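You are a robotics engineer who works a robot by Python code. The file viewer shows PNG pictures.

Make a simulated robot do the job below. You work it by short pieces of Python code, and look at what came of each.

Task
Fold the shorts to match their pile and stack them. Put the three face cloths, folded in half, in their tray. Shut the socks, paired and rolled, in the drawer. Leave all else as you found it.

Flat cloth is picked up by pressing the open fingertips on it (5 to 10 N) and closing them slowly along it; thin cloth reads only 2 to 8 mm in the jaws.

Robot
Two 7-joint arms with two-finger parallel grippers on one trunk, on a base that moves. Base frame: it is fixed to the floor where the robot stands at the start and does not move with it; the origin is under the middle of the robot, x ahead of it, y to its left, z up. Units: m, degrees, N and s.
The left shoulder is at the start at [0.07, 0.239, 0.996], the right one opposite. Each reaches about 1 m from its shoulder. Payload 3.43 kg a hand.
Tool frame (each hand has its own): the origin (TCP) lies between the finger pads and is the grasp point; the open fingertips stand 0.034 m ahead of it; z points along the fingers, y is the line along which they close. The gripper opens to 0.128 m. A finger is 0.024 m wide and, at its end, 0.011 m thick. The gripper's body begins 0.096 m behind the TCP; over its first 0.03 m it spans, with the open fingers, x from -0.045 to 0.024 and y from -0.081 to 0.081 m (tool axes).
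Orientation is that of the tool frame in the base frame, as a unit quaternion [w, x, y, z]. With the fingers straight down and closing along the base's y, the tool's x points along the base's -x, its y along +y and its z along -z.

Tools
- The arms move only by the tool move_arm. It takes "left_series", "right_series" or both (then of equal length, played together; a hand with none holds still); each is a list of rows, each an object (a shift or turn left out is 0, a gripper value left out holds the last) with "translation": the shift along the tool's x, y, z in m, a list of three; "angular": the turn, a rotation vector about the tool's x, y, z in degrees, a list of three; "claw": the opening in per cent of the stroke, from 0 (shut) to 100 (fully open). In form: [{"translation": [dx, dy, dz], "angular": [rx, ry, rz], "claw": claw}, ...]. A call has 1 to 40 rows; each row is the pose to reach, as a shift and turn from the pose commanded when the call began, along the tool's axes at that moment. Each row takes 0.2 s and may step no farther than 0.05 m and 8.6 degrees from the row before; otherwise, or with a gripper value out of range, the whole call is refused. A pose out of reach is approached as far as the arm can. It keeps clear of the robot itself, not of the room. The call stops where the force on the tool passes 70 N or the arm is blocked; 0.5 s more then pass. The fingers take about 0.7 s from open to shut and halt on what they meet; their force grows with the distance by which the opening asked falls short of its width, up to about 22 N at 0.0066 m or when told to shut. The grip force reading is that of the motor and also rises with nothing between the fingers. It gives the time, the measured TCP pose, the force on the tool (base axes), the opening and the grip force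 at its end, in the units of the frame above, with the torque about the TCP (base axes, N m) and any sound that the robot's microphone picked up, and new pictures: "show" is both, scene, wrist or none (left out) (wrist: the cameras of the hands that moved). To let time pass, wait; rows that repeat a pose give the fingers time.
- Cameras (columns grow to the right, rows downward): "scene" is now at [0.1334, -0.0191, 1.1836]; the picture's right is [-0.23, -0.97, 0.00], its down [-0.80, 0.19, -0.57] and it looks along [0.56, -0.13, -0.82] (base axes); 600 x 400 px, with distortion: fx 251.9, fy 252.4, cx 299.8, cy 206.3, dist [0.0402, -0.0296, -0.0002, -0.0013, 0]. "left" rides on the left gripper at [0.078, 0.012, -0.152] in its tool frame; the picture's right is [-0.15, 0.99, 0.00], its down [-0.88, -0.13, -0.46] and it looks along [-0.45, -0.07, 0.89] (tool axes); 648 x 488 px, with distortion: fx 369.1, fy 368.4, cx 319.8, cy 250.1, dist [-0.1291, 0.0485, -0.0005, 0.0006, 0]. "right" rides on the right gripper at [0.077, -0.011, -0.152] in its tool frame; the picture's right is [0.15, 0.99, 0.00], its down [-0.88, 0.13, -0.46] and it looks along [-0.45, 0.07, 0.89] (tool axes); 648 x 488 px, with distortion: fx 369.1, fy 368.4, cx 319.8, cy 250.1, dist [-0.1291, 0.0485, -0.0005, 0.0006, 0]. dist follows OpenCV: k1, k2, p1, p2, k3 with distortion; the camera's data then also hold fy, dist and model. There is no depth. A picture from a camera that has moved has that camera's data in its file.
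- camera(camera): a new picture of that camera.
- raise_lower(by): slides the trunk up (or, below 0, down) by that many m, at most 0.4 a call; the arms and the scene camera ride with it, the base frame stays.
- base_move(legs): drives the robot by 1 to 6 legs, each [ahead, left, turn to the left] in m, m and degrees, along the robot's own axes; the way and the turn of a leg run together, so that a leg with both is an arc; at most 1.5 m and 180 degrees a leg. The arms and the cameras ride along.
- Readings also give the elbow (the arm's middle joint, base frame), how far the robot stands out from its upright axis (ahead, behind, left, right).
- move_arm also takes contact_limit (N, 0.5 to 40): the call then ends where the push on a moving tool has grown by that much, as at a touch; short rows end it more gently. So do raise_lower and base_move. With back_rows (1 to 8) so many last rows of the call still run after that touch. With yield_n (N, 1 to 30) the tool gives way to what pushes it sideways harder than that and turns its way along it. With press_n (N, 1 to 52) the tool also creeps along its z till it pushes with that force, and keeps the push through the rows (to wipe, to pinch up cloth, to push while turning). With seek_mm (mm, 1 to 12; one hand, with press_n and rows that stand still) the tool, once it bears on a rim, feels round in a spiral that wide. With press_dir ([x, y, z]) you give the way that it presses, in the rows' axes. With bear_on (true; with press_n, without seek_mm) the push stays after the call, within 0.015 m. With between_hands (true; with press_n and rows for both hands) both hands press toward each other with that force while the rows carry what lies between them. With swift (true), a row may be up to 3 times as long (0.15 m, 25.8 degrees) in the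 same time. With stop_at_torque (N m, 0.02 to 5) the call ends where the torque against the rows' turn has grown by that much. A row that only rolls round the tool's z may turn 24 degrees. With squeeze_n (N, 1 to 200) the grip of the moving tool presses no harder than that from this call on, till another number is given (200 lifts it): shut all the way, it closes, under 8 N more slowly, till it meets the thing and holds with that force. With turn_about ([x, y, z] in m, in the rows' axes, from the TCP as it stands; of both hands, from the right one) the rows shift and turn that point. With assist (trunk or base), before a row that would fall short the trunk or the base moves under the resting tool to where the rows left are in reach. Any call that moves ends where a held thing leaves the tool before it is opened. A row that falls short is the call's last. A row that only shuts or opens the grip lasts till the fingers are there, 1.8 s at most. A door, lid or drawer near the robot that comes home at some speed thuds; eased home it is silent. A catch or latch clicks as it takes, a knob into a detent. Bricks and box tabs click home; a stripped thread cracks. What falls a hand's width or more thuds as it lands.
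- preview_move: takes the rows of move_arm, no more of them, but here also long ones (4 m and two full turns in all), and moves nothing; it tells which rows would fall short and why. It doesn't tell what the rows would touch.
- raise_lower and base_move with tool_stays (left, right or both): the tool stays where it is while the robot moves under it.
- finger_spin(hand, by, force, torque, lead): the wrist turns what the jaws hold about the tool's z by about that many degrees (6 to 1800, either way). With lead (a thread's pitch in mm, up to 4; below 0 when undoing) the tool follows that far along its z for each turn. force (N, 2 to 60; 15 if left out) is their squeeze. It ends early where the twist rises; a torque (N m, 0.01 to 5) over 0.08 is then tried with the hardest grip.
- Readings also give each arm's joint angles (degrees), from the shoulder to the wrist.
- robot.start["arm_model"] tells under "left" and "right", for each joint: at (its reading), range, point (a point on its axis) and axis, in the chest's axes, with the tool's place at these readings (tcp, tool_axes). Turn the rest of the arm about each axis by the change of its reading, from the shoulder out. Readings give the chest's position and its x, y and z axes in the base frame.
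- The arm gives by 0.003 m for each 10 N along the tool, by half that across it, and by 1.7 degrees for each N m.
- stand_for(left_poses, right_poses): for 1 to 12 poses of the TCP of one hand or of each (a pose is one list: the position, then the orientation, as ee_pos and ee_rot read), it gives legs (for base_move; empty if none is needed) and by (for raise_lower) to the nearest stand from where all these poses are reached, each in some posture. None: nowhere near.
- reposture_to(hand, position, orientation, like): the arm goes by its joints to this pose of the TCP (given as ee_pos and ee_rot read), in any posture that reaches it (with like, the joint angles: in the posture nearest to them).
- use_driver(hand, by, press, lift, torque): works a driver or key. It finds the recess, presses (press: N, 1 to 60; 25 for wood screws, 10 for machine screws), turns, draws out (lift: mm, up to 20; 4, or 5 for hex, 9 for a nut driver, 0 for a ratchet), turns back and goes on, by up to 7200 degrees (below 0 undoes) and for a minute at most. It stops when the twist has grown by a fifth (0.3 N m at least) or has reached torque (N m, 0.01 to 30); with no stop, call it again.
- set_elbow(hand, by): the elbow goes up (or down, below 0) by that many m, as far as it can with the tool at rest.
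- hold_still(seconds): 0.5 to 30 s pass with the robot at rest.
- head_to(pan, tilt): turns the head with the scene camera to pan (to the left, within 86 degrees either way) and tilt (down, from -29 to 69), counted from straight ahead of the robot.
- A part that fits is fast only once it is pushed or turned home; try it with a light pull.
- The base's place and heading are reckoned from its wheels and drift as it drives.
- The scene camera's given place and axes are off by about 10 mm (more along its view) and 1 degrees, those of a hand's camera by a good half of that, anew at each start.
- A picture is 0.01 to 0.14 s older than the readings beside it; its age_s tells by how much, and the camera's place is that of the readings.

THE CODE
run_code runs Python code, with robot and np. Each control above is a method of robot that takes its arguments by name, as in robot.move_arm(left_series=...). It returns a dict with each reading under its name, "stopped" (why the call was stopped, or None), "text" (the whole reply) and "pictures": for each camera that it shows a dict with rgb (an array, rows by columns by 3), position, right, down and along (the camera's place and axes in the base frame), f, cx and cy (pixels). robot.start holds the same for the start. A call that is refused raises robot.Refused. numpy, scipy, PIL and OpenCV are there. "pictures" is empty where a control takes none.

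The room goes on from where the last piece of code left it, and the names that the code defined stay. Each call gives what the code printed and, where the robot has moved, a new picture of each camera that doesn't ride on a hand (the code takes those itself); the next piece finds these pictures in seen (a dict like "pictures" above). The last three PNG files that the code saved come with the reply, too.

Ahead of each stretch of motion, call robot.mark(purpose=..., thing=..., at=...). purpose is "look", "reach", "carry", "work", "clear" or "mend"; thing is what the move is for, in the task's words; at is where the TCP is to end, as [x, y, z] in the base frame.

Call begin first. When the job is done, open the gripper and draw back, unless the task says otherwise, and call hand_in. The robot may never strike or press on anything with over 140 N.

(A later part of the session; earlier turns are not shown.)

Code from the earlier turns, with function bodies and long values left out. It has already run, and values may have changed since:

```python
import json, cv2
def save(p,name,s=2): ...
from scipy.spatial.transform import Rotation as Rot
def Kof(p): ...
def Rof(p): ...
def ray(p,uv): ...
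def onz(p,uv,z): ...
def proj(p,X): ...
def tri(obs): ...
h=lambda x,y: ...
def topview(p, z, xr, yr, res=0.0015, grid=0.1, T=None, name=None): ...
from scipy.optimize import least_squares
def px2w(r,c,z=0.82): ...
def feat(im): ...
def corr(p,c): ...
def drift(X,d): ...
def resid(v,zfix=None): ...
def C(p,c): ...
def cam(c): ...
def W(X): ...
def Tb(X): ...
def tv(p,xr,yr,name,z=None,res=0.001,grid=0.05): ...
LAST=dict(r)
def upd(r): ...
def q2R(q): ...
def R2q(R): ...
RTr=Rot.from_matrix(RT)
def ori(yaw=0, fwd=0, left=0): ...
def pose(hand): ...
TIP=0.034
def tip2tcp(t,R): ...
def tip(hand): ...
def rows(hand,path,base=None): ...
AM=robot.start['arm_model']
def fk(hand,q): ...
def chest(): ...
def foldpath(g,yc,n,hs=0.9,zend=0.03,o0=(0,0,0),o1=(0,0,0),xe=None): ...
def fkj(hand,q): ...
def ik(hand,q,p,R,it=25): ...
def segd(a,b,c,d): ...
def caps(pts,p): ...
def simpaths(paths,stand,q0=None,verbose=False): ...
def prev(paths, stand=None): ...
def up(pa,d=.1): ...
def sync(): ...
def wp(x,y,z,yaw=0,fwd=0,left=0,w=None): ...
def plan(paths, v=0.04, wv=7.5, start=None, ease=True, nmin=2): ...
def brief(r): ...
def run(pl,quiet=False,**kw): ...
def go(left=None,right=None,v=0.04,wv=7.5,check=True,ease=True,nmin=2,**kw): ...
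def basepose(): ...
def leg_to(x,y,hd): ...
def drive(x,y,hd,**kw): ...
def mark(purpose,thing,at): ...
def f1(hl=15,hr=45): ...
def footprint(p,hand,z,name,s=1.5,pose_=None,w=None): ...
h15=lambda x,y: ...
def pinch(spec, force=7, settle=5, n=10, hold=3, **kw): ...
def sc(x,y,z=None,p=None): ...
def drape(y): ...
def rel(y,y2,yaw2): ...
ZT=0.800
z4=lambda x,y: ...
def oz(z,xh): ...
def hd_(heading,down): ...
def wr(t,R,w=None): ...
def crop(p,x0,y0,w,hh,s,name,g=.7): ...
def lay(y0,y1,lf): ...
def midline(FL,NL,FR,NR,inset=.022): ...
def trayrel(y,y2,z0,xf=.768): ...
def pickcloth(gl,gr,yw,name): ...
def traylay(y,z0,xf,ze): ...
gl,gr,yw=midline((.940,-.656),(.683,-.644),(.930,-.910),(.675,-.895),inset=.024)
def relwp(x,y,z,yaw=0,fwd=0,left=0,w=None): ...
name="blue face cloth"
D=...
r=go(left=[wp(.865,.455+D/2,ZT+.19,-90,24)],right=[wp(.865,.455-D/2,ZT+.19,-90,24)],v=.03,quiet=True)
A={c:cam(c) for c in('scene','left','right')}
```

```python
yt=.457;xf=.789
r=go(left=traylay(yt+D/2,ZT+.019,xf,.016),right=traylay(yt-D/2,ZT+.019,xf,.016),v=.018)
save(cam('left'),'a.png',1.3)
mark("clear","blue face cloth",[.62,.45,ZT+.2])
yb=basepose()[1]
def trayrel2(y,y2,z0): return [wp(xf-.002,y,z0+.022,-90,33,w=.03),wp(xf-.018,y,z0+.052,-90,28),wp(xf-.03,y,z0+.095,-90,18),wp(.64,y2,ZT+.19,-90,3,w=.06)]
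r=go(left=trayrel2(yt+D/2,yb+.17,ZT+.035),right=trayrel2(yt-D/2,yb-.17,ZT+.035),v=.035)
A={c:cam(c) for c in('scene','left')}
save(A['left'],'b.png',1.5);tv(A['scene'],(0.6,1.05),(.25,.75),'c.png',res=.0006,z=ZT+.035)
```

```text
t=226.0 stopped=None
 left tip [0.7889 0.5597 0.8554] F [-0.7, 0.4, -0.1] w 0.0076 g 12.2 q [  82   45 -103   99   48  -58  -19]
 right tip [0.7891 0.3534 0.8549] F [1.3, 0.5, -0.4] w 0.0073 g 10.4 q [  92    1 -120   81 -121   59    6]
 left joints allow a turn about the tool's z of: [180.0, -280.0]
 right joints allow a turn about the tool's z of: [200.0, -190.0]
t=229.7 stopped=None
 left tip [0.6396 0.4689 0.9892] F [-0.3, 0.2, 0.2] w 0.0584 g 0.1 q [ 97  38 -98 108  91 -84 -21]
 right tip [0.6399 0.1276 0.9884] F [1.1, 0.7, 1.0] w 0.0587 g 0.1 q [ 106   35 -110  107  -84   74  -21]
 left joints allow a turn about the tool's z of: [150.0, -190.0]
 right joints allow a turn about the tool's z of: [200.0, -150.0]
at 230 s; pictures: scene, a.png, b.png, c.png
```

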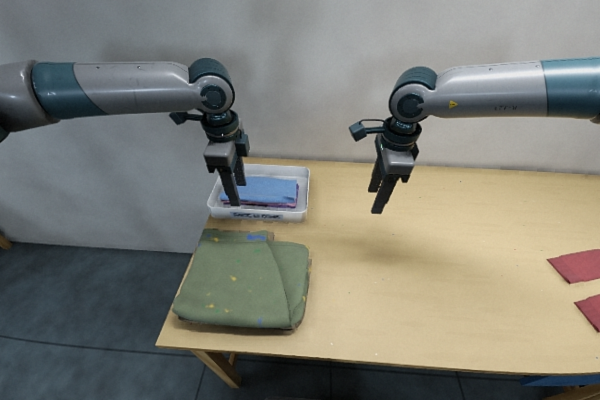

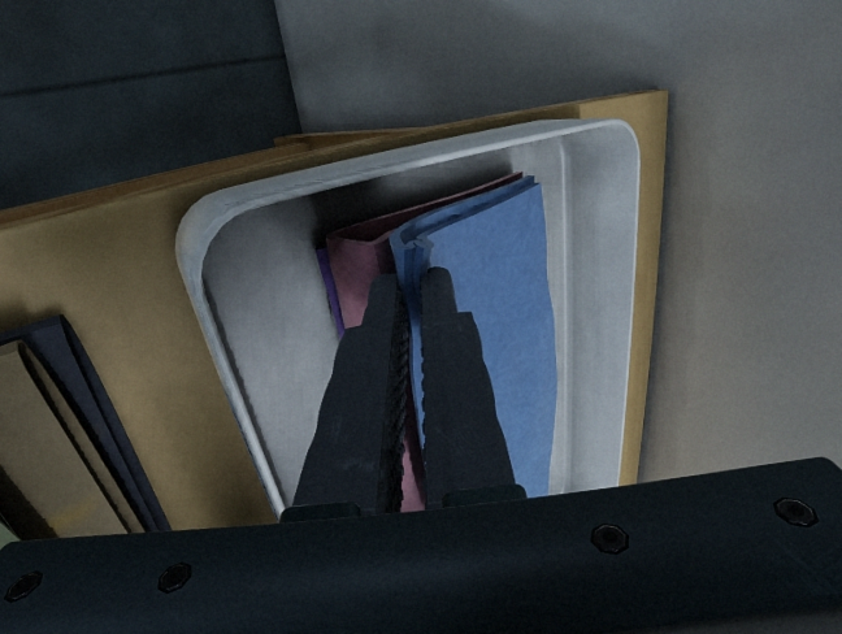

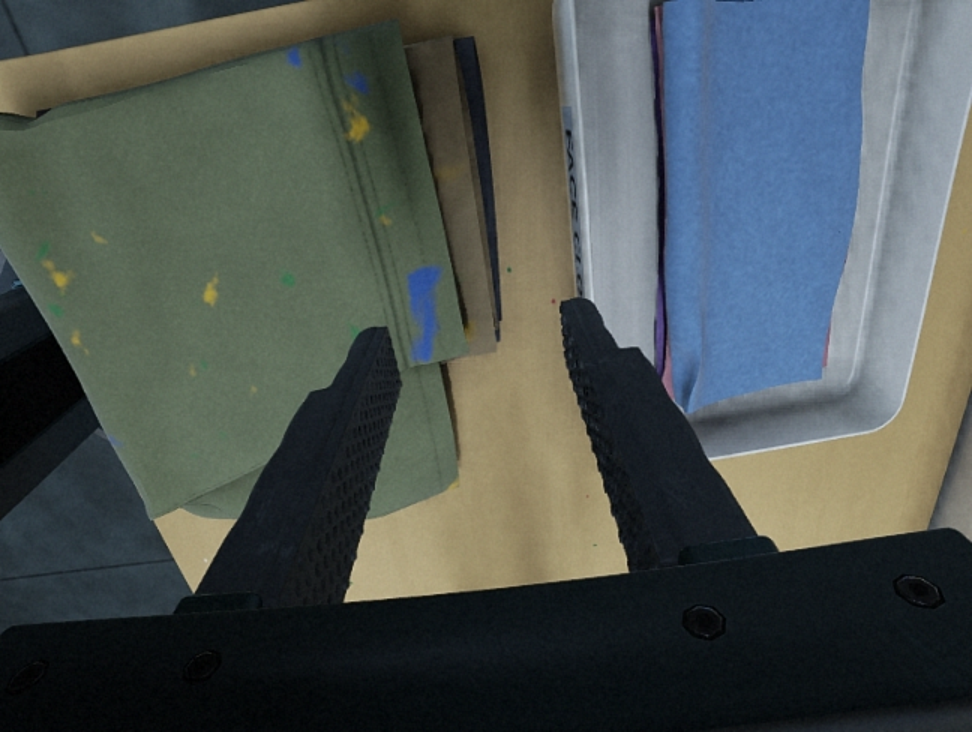

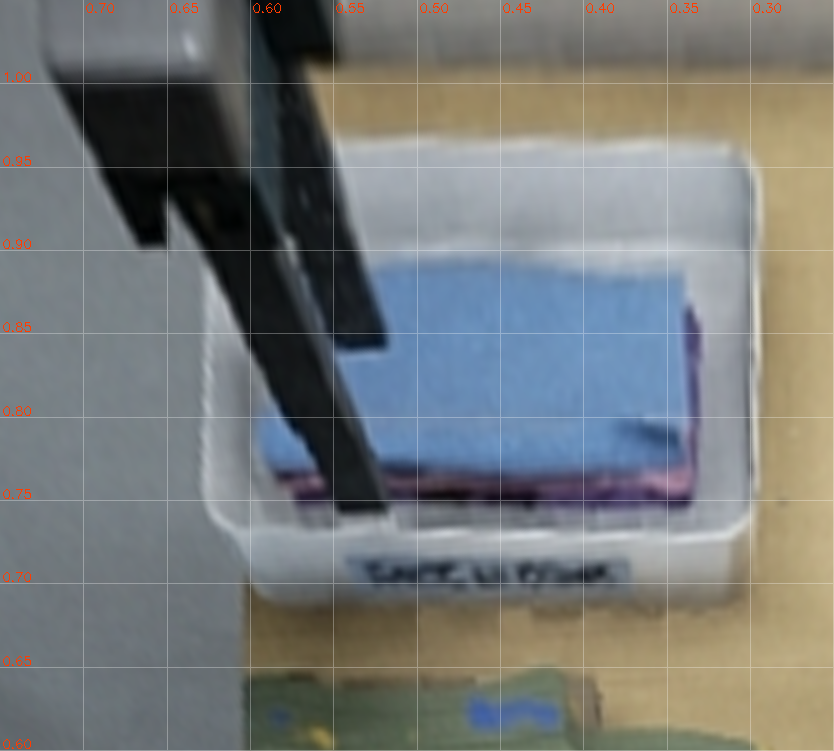

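```python
mark("reach","socks",[.585,-.48,ZT+.036])
drive(-.02,-.58,0)
A={c:cam(c) for c in('scene',)}
tv(A['scene'],(0.25,.8),(-1.0,-.3),'c.png',res=.0006,z=ZT+.004);PS=A['scene']
```

```text
t=234.6 stopped=None
 left tip [ 0.5729 -0.4253  0.9896] F [0.4, 0.3, 1.1] w 0.0584 g 0.0 q [ 97  38 -98 108  91 -84 -21]
 right tip [ 0.575  -0.7651  0.9881] F [0.2, 0.4, 0.4] w 0.0587 g 0.0 q [ 106   34 -110  107  -84   74  -21]
 base [-0.0233 -0.6072 -0.    ]
at 235 s; pictures: scene, c.png
```

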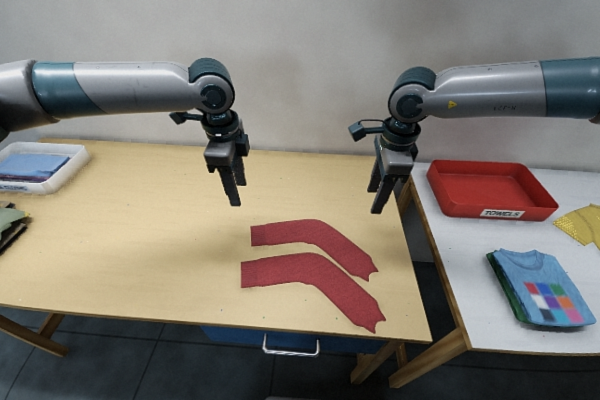

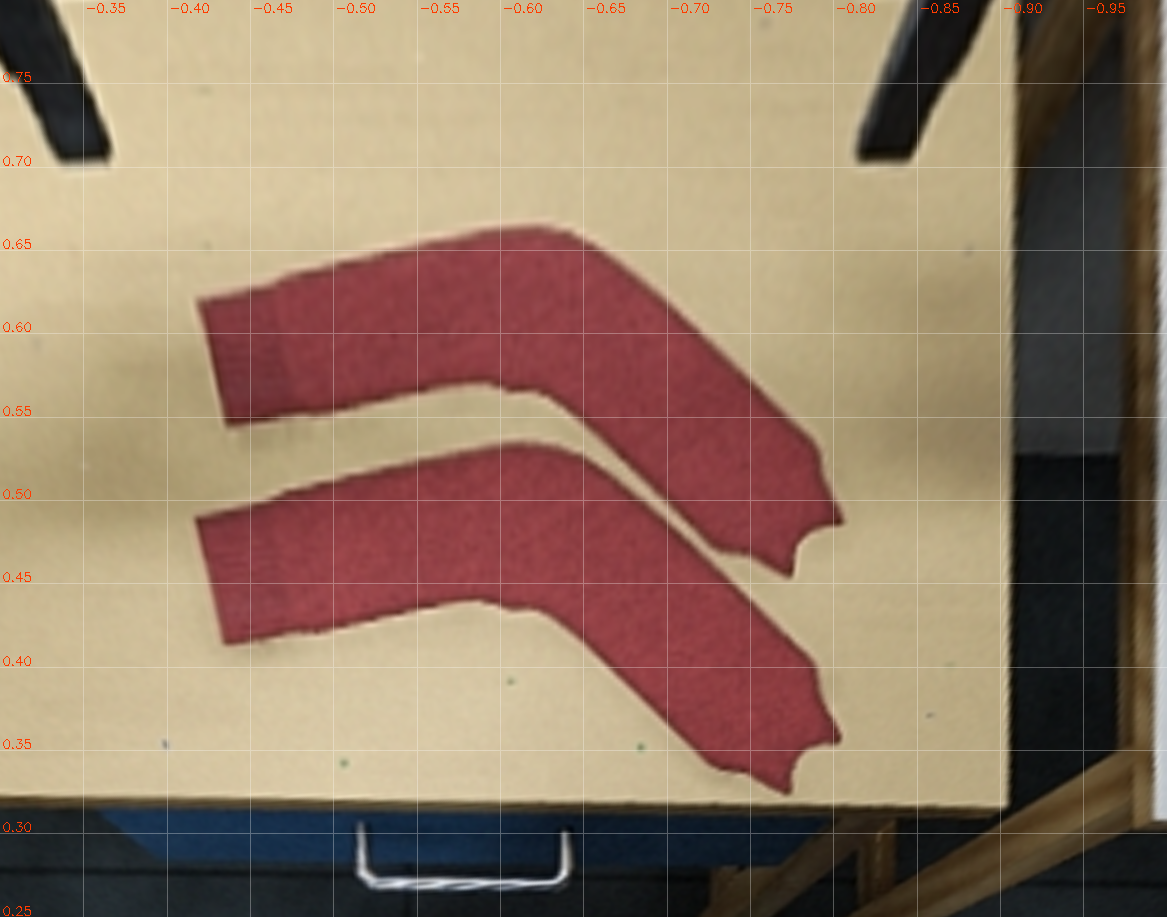

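```python
gl=np.array([.591,-.472]);gr=np.array([.507,-.750]);yl=-167;yr=-44
r=go(left=[wp(gl[0],gl[1]+.01,ZT+.07,yl+10,w=.05),wp(*gl,ZT+.02,yl,w=.05)],right=[wp(gr[0]+.01,gr[1],ZT+.07,yr-7,w=.05),wp(*gr,ZT+.02,yr,w=.05)],wv=8)
A={c:cam(c) for c in('left','right')}
footprint(A['left'],'left',ZT+.004,'a.png');footprint(A['right'],'right',ZT+.004,'b.png')
```

```text
t=237.6 stopped=None
 left tip [ 0.5909 -0.4729  0.8206] F [0.4, 0.6, 0.5] w 0.0495 g 0.1 q [  83   29 -104   95   82  -74  -99]
 right tip [ 0.5065 -0.7505  0.8204] F [0.7, 0.1, 0.7] w 0.0498 g 0.0 q [  91   32 -117  112  -99   65  -55]
 left joints allow a turn about the tool's z of: [70.0, -290.0]
 right joints allow a turn about the tool's z of: [230.0, -110.0]
at 238 s; pictures: scene, a.png, b.png
```

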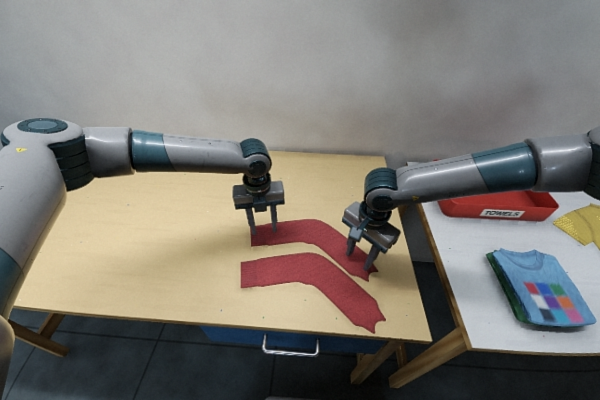

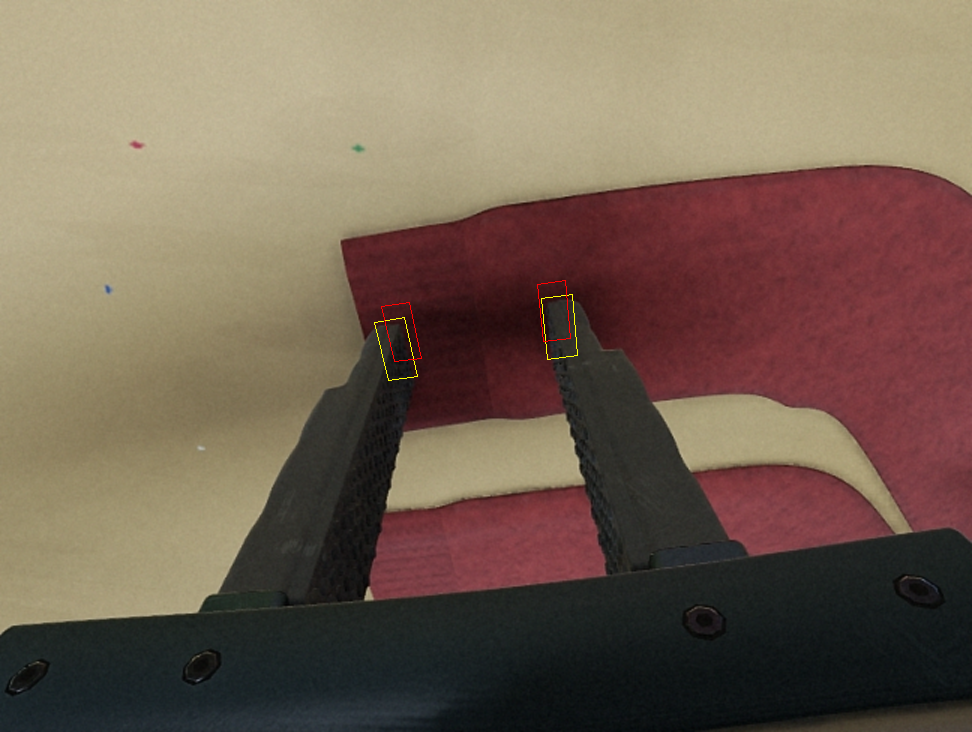

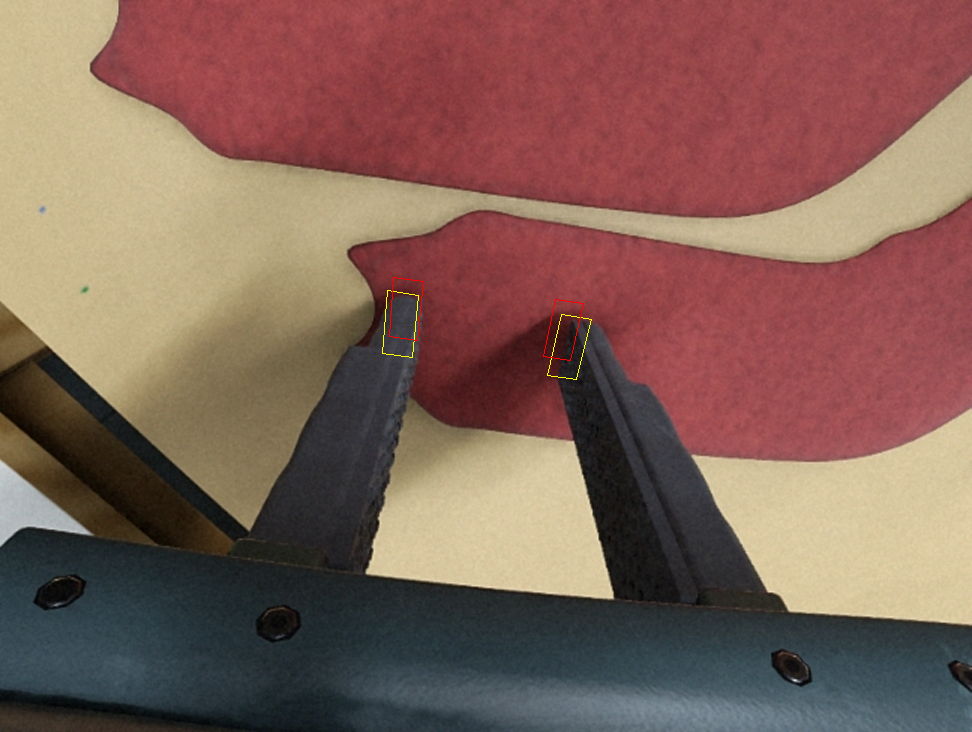

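```python
go(left=[wp(*gl,ZT+.010,yl)],right=[wp(*gr,ZT+.010,yr)],quiet=True)
r=pinch({'left':[.022*.225,-.022*.974,0],'right':[.022*.695,.022*.719,0]},force=6,settle=4,n=10,hold=2)
tl,tr=tip('left'),tip('right')
if all(.002<r[h_+'_gripper_width']<.02 for h_ in('left','right')):
    mark("carry","socks",[tl[0]-.131,tl[1],ZT+.05])
    r=go(left=[wp(tl[0]-.005,tl[1],ZT+.135,yl)],right=[wp(tr[0]-.005,tr[1],ZT+.135,yr)],v=.03)
A={c:cam(c) for c in('scene','left','right')}
save(A['left'],'a.png',1.3);save(A['right'],'b.png',1.3);cs=crop(A['scene'],210,170,220,180,4.5,'c.png')
```

```text
t=242.0 stopped=None
 left tip [ 0.5962 -0.4925  0.8024] F [0.3, 2.3, 6.6] w 0.0043 g 22.1 q [  81   26 -103   91   81  -73  -99]
 right tip [ 0.5218 -0.7349  0.8029] F [-0.2, -1.5, 5.3] w 0.0043 g 21.9 q [  89   29 -117  107 -100   64  -55]
 left joints allow a turn about the tool's z of: [70.0, -280.0]
 right joints allow a turn about the tool's z of: [230.0, -110.0]
t=244.0 stopped=None
 left tip [ 0.592  -0.4937  0.9323] F [0.1, 0.3, -0.2] w 0.0043 g 21.6 q [ 92  28 -99  97  91 -82 -98]
 right tip [ 0.518  -0.7344  0.9328] F [-0.1, 0.3, -0.2] w 0.0043 g 21.9 q [ 101   32 -111  113  -87   72  -57]
 left joints allow a turn about the tool's z of: [70.0, -270.0]
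 right joints allow a turn about the tool's z of: [230.0, -110.0]
at 244 s; pictures: scene, a.png, b.png, c.png
```

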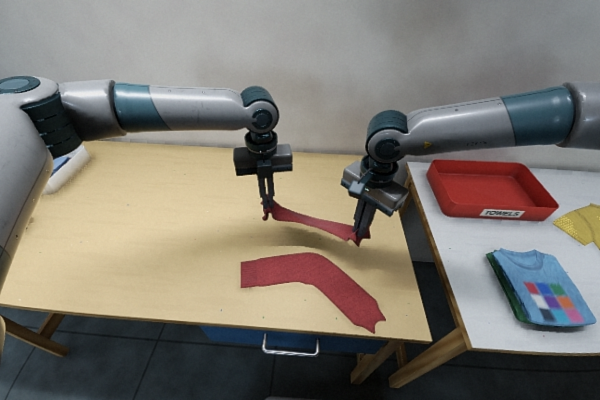

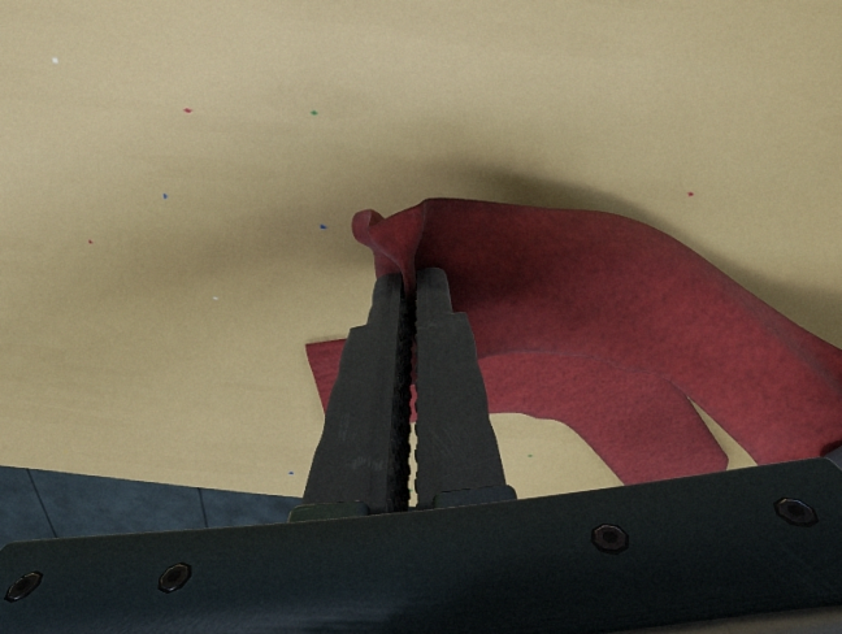

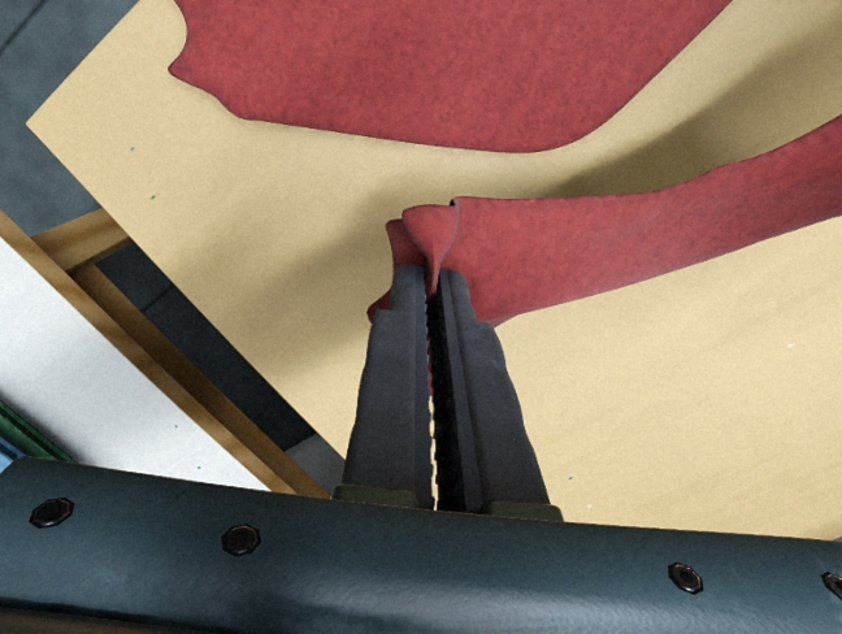

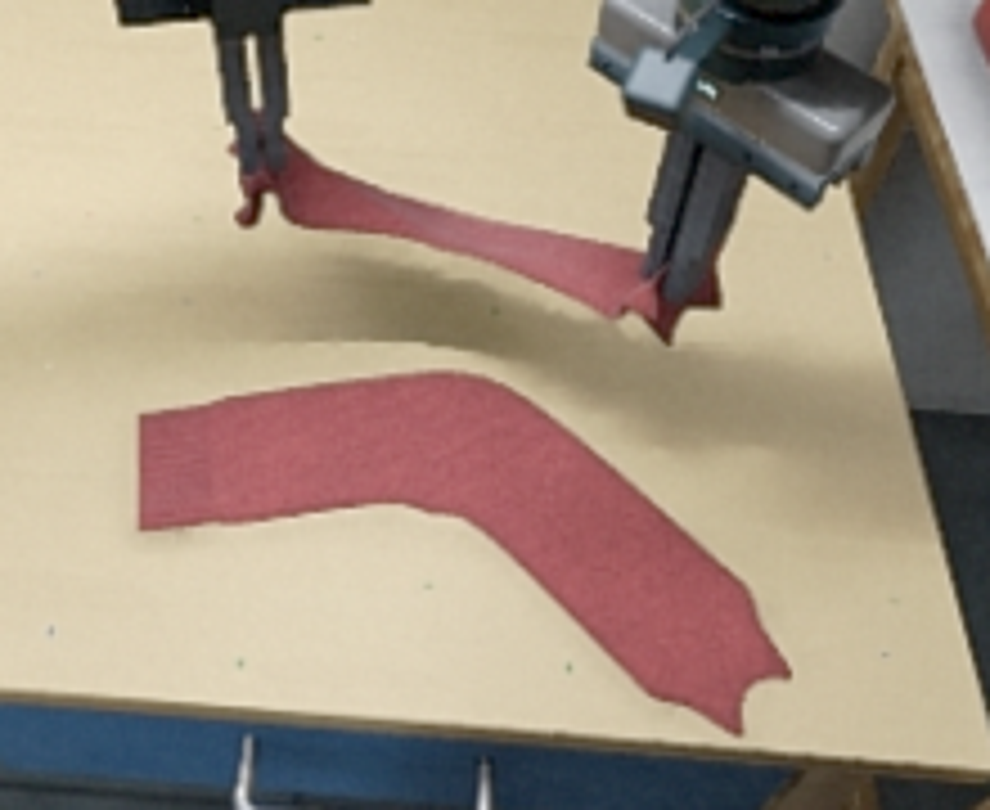

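```python
def lay(t,yaw): return [wp(t[0]-.065,t[1]+.001,ZT+.108,yaw),wp(t[0]-.09,t[1]+.001,ZT+.08,yaw),wp(t[0]-.12,t[1]+.002,ZT+.045,yaw),wp(t[0]-.132,t[1]+.002,ZT+.018,yaw)]
r=go(left=lay(tl,yl),right=lay(tr,yr),v=.022,quiet=True)
mark("clear","socks",[gl[0]-.13,gl[1],ZT+.12])
r=go(left=[wp(gl[0]-.132,gl[1]+.004,ZT+.018,yl,w=.056),wp(gl[0]-.132,gl[1]+.004,ZT+.075,yl)],right=[wp(gr[0]-.132,gr[1]+.001,ZT+.018,yr,w=.056),wp(gr[0]-.11,gr[1]-.03,ZT+.11,yr)],v=.025)
A={c:cam(c) for c in('scene','left','right')}
save(A['left'],'a.png',1.3);save(A['right'],'b.png',1.3);tv(A['scene'],(0.25,.8),(-1.0,-.3),'c.png',res=.0006,z=ZT+.004)
```

```text
t=249.6 stopped=None
 left tip [ 0.4594 -0.4684  0.8746] F [0.3, 0.0, 0.0] w 0.0561 g 0.0 q [  87   36 -103  123   79  -79  -79]
 right tip [ 0.3977 -0.7803  0.9095] F [0.0, 0.1, 0.5] w 0.0564 g 0.0 q [ 101   40 -116  136  -98   71  -41]
 left joints allow a turn about the tool's z of: [90.0, -260.0]
 right joints allow a turn about the tool's z of: [210.0, -130.0]
at 250 s; pictures: scene, a.png, b.png, c.png
```

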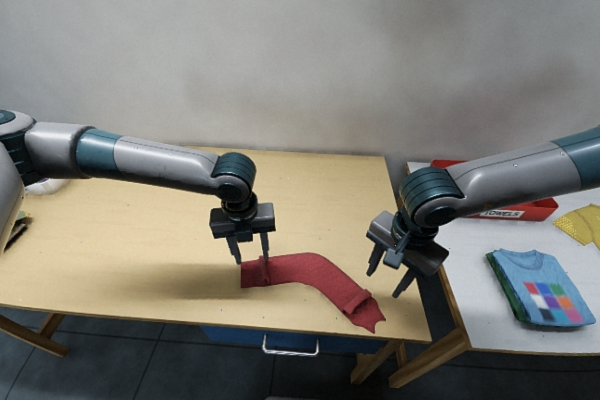

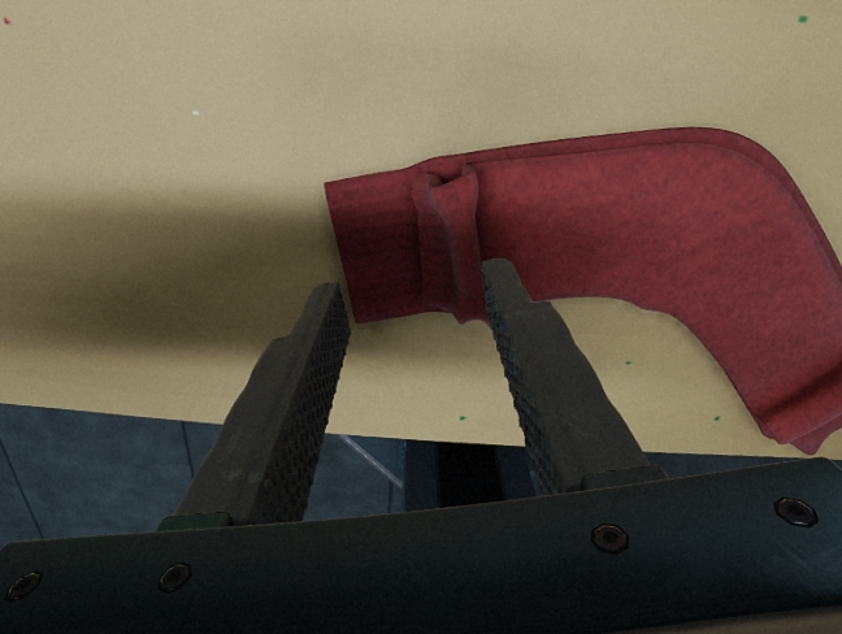

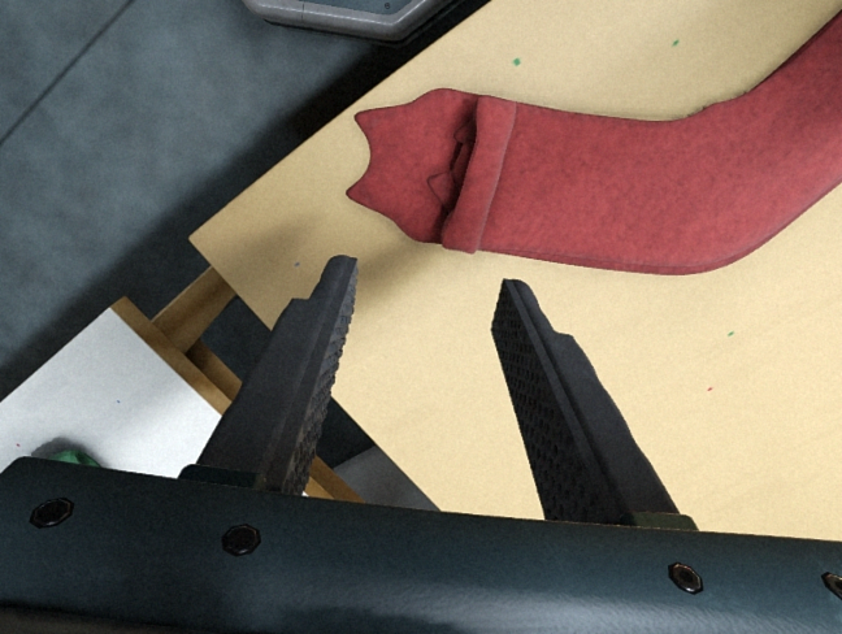

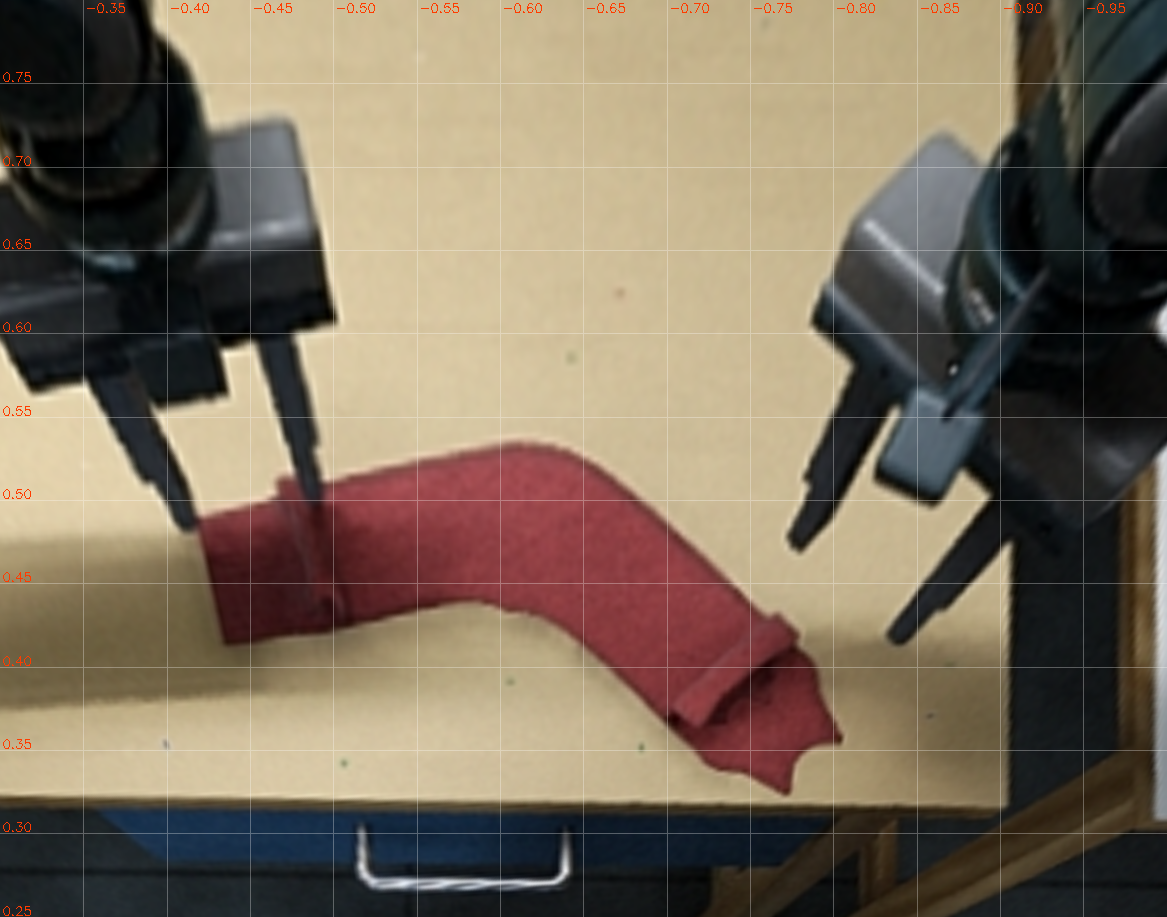

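```python
g=np.array([.461,-.476])
mark("reach","socks",[*g,ZT+.036])
go(left=[wp(*g,ZT+.04,yl),wp(*g,ZT+.012,yl)],v=.03,quiet=True)
footprint(cam('left'),'left',ZT+.004,'a.png')
r=pinch({'left':[.022*.225,-.022*.974,0]},force=8,settle=4,n=11,hold=2)
save(cam('left'),'b.png',1.3)
```

```text
t=254.5 stopped=None
 left tip [ 0.4662 -0.4963  0.8037] F [-0.4, 2.2, 8.2] w 0.0083 g 15.9 q [  80   31 -105  116   72  -76  -78]
 right tip [ 0.3975 -0.7801  0.9094] F [-0.1, 0.2, 0.3] w 0.0564 g 0.1 q [ 101   40 -116  136  -98   71  -41]
 left joints allow a turn about the tool's z of: [100.0, -270.0]
at 255 s; pictures: scene, a.png, b.png
```

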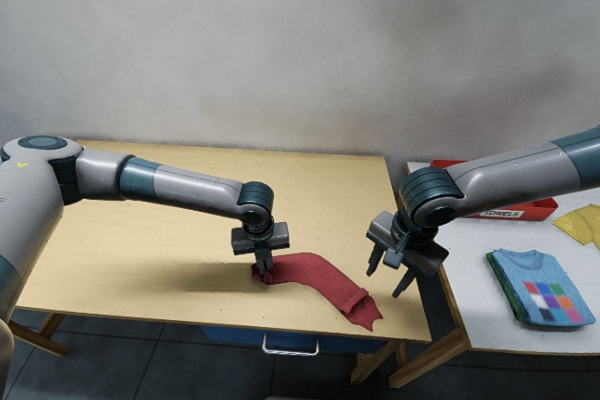

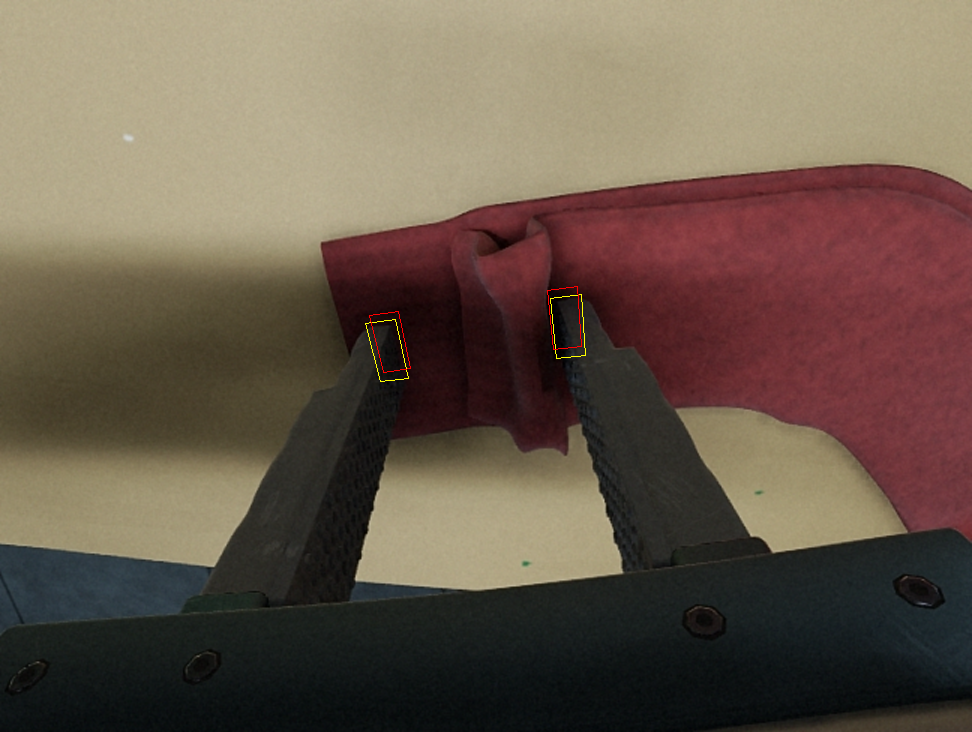

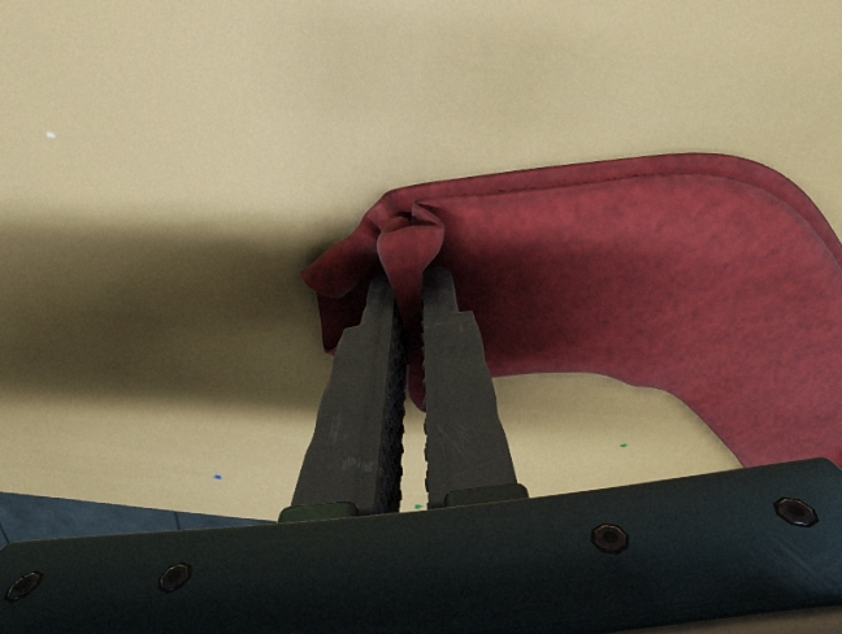

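```python
mark("work","socks",[.57,-.52,ZT+.45])
r=go(left=[wp(.485,-.52,ZT+.13,yl),wp(.53,-.535,ZT+.28,-150),wp(.57,-.52,ZT+.415,-102)],v=.035,wv=5)
robot.hold_still(seconds=0.5) if False else None
```

```text
t=259.0 stopped=None
 left tip [ 0.5711 -0.5208  1.2115] F [0.4, 0.3, -0.2] w 0.0079 g 13.8 q [115  23 -90  90 113 -99 -34]
 right tip [ 0.3976 -0.7804  0.9093] F [0.0, -0.1, 0.0] w 0.0564 g 0.0 q [ 101   40 -116  136  -98   71  -41]
 left joints allow a turn about the tool's z of: [140.0, -230.0]
at 259 s; pictures: scene
```

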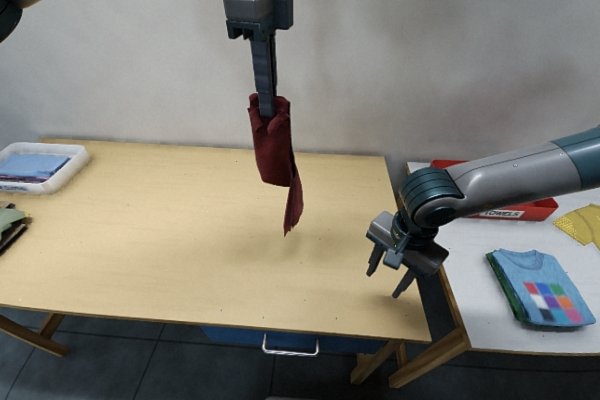

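```python
A={c:cam(c) for c in('scene','left')}
save(A['left'],'a.png',1.5);cs=crop(A['scene'],200,80,180,200,5,'c.png')
```

```text
at 260 s; pictures: a.png, c.png
```

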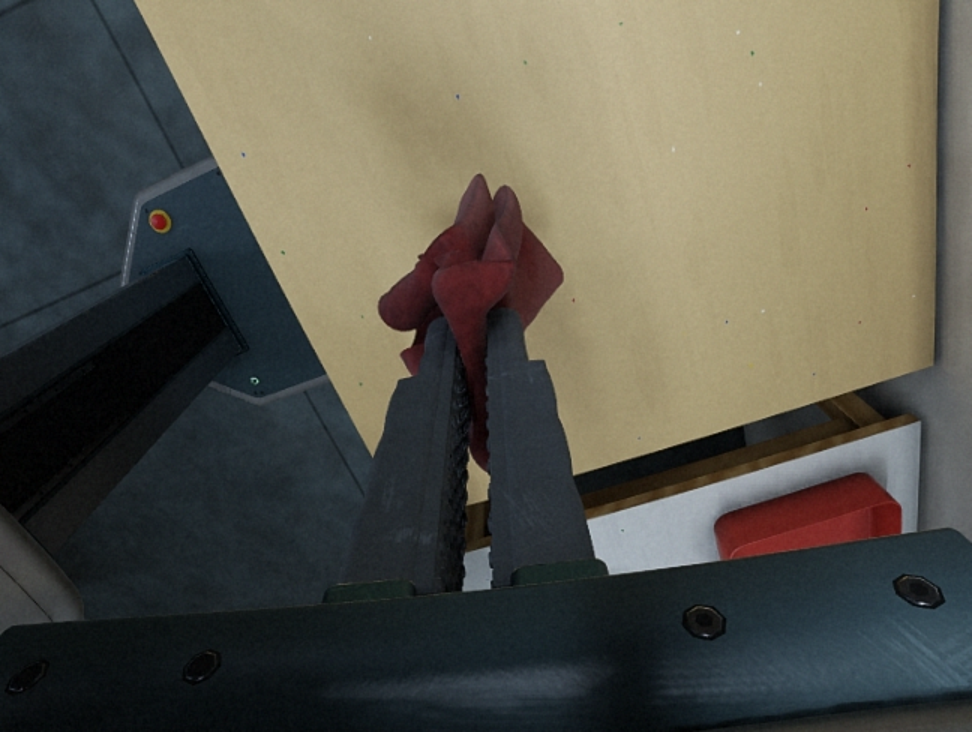

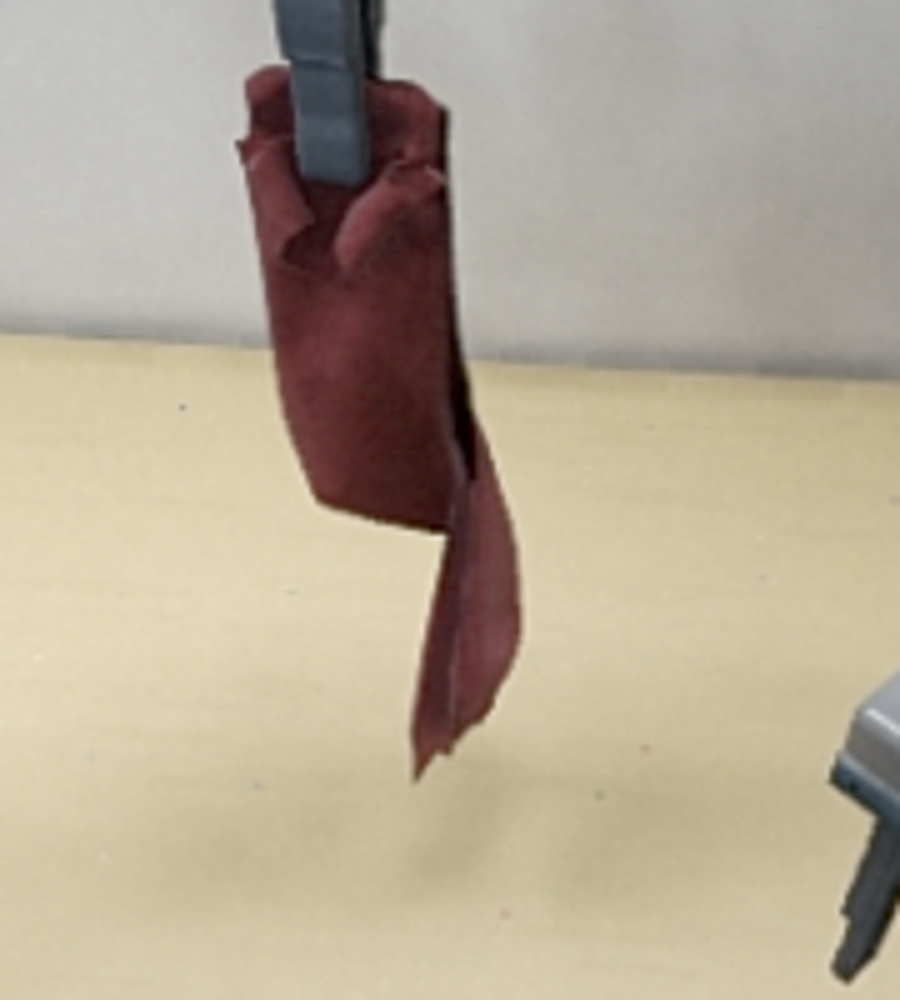

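```python
def ik_straight(tp,R,q0,w6=1.0,q5=None):
    cp,cR=chest();pt=cR.T@(tip2tcp(tp,R)-cp);Rt=cR.T@R.as_matrix();rg=np.array(AM['right']['range'])
    def f(q):
        p,RR,pts=fk('right',q);return np.r_[(p-pt)*1000,cv2.Rodrigues(Rt@RR.T)[0].ravel()*300,q[5]*w6*.05,(q[4]-(q5 if q5 is not None else q[6]))*.002]
    s=least_squares(f,q0,bounds=(rg[:,0],rg[:,1]));p,RR,pts=fk('right',s.x);return s.x.round(1),np.abs(s.fun[:6]).max().round(2),(cR@pts[3]+cp).round(3)
for tp,hd,dn in[([.56,-.645,.965],65,12),([.62,-.50,.935],65,12),([.60,-.52,1.05],65,12),([.56,-.52,1.05],70,15)]:
    for xh in([0,0,-1],[0,0,1]):
        print(tp,xh,*ik_straight(np.array(tp),oz(hd_(hd,dn),xh),[70,45,-90,100,-140,0,-150] if xh[2]<0 else [70,45,-90,100,-50,0,-50]))
```

```text
[0.56, -0.645, 0.965] [0, 0, -1] [  58.3   53.7  -86.7  117.  -140.5    1.  -156.6] 0.0 [ 0.286 -1.17   1.1  ]
[0.56, -0.645, 0.965] [0, 0, 1] [ 60.7  53.7 -89.9 117.1 -54.4  -1.4 -62. ] 0.0 [ 0.291 -1.17   1.109]
[0.62, -0.5, 0.935] [0, 0, -1] [  57.9   31.9  -85.4  101.9 -164.     7.7 -134.4] 0.01 [ 0.371 -1.043  1.046]
[0.62, -0.5, 0.935] [0, 0, 1] [  62.    32.   -91.4  101.9  -14.6   -7.6 -100.8] 0.01 [ 0.383 -1.044  1.067]
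[0.6, -0.52, 1.05] [0, 0, -1] [  72.5   37.8  -90.1  115.4 -164.    15.4 -121.4] 0.01 [ 0.389 -1.081  1.138]
[0.6, -0.52, 1.05] [0, 0, 1] [ 78.9  37.4 -98.6 115.4  -5.1 -14.7 -96.8] 0.01 [ 0.399 -1.079  1.172]
[0.56, -0.52, 1.05] [0, 0, -1] [  79.5   39.   -97.9  119.5 -164.    13.4 -117.9] 0.01 [ 0.393 -1.089  1.177]
[0.56, -0.52, 1.05] [0, 0, 1] [  85.    38.2 -105.   119.5   -5.1  -12.9  -94.3] 0.01 [ 0.401 -1.084  1.206]
at 260 s; pictures: none, as the robot has not moved
```

```python
mark("work","socks",[.555,-.50,ZT+.485])
r=go(left=[wp(.555,-.50,ZT+.455,-40)],wv=5)
Rb=oz(hd_(65,12),[0,0,-1]);tb=np.array([.545,-.645,.995])
ql,e,el=ik_straight(tb,Rb,[58,54,-87,117,-140,1,-156]);print(ql,e,el)
cp,cR=chest();q0=np.array(LAST['right_joint angles'])
for s in np.linspace(0,1,7):
    p,R,pts=fk('right',q0+(ql-q0)*s);print((cR@(p+R@[0,0,TIP])+cp).round(3),(cR@(p+R@[.11,0,-.15])+cp).round(3))
```

```text
t=263.7 stopped=None
 left tip [ 0.5554 -0.4998  1.2554] F [0.7, 0.4, 0.3] w 0.0073 g 13.3 q [125  25 -98  90 121 -97  24]
 right tip [ 0.3976 -0.7804  0.9093] F [0.0, 0.2, 0.2] w 0.0564 g 0.0 q [ 101   40 -116  136  -98   71  -41]
 left joints allow a turn about the tool's z of: [200.0, -170.0]
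[  61.3   55.6  -87.6  122.1 -162.     4.1 -132.6] 0.0 [ 0.283 -1.179  1.119]
[ 0.395 -0.78   0.911] [ 0.315 -0.704  1.095]
[ 0.436 -0.719  0.904] [ 0.318 -0.714  1.083]
[ 0.476 -0.671  0.914] [ 0.328 -0.732  1.058]
[ 0.51  -0.642  0.935] [ 0.348 -0.753  1.022]
[ 0.535 -0.63   0.959] [ 0.379 -0.776  0.983]
[ 0.547 -0.633  0.981] [ 0.417 -0.801  0.949]
[ 0.544 -0.644  0.995] [ 0.459 -0.828  0.925]
at 264 s; pictures: scene
```

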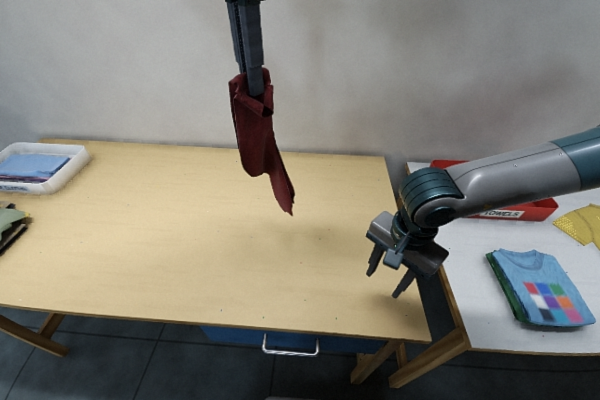

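```python
mark("reach","socks",[.60,-.51,.96])
tb=np.array([.545,-.635,.985]);ql,e,el=ik_straight(tb,Rb,[58,54,-87,117,-140,1,-156])
r=upd(robot.reposture_to(hand='right',position=[float(x) for x in W(tip2tcp(tb,Rb))],orientation=R2q(RTr*Rb),like=[float(x) for x in ql]));sync();brief(r)
A={c:cam(c) for c in('scene','left','right')}
save(A['left'],'a.png',1.5);save(np.ascontiguousarray(A['right']['rgb'][::-1,::-1]),'b.png',1.5);cs=crop(A['scene'],200,60,180,200,5,'c.png')
```

```text
t=266.8 stopped=None
 left tip [ 0.5554 -0.5     1.2554] F [0.5, 0.4, 0.2] w 0.0073 g 12.8 q [125  25 -98  90 121 -97  24]
 right tip [ 0.5448 -0.6352  0.9852] F [2.3, -3.6, -1.6] w 0.0564 g 0.2 q [  58   54  -85  122 -158    6 -138]
at 267 s; pictures: scene, a.png, b.png, c.png
```

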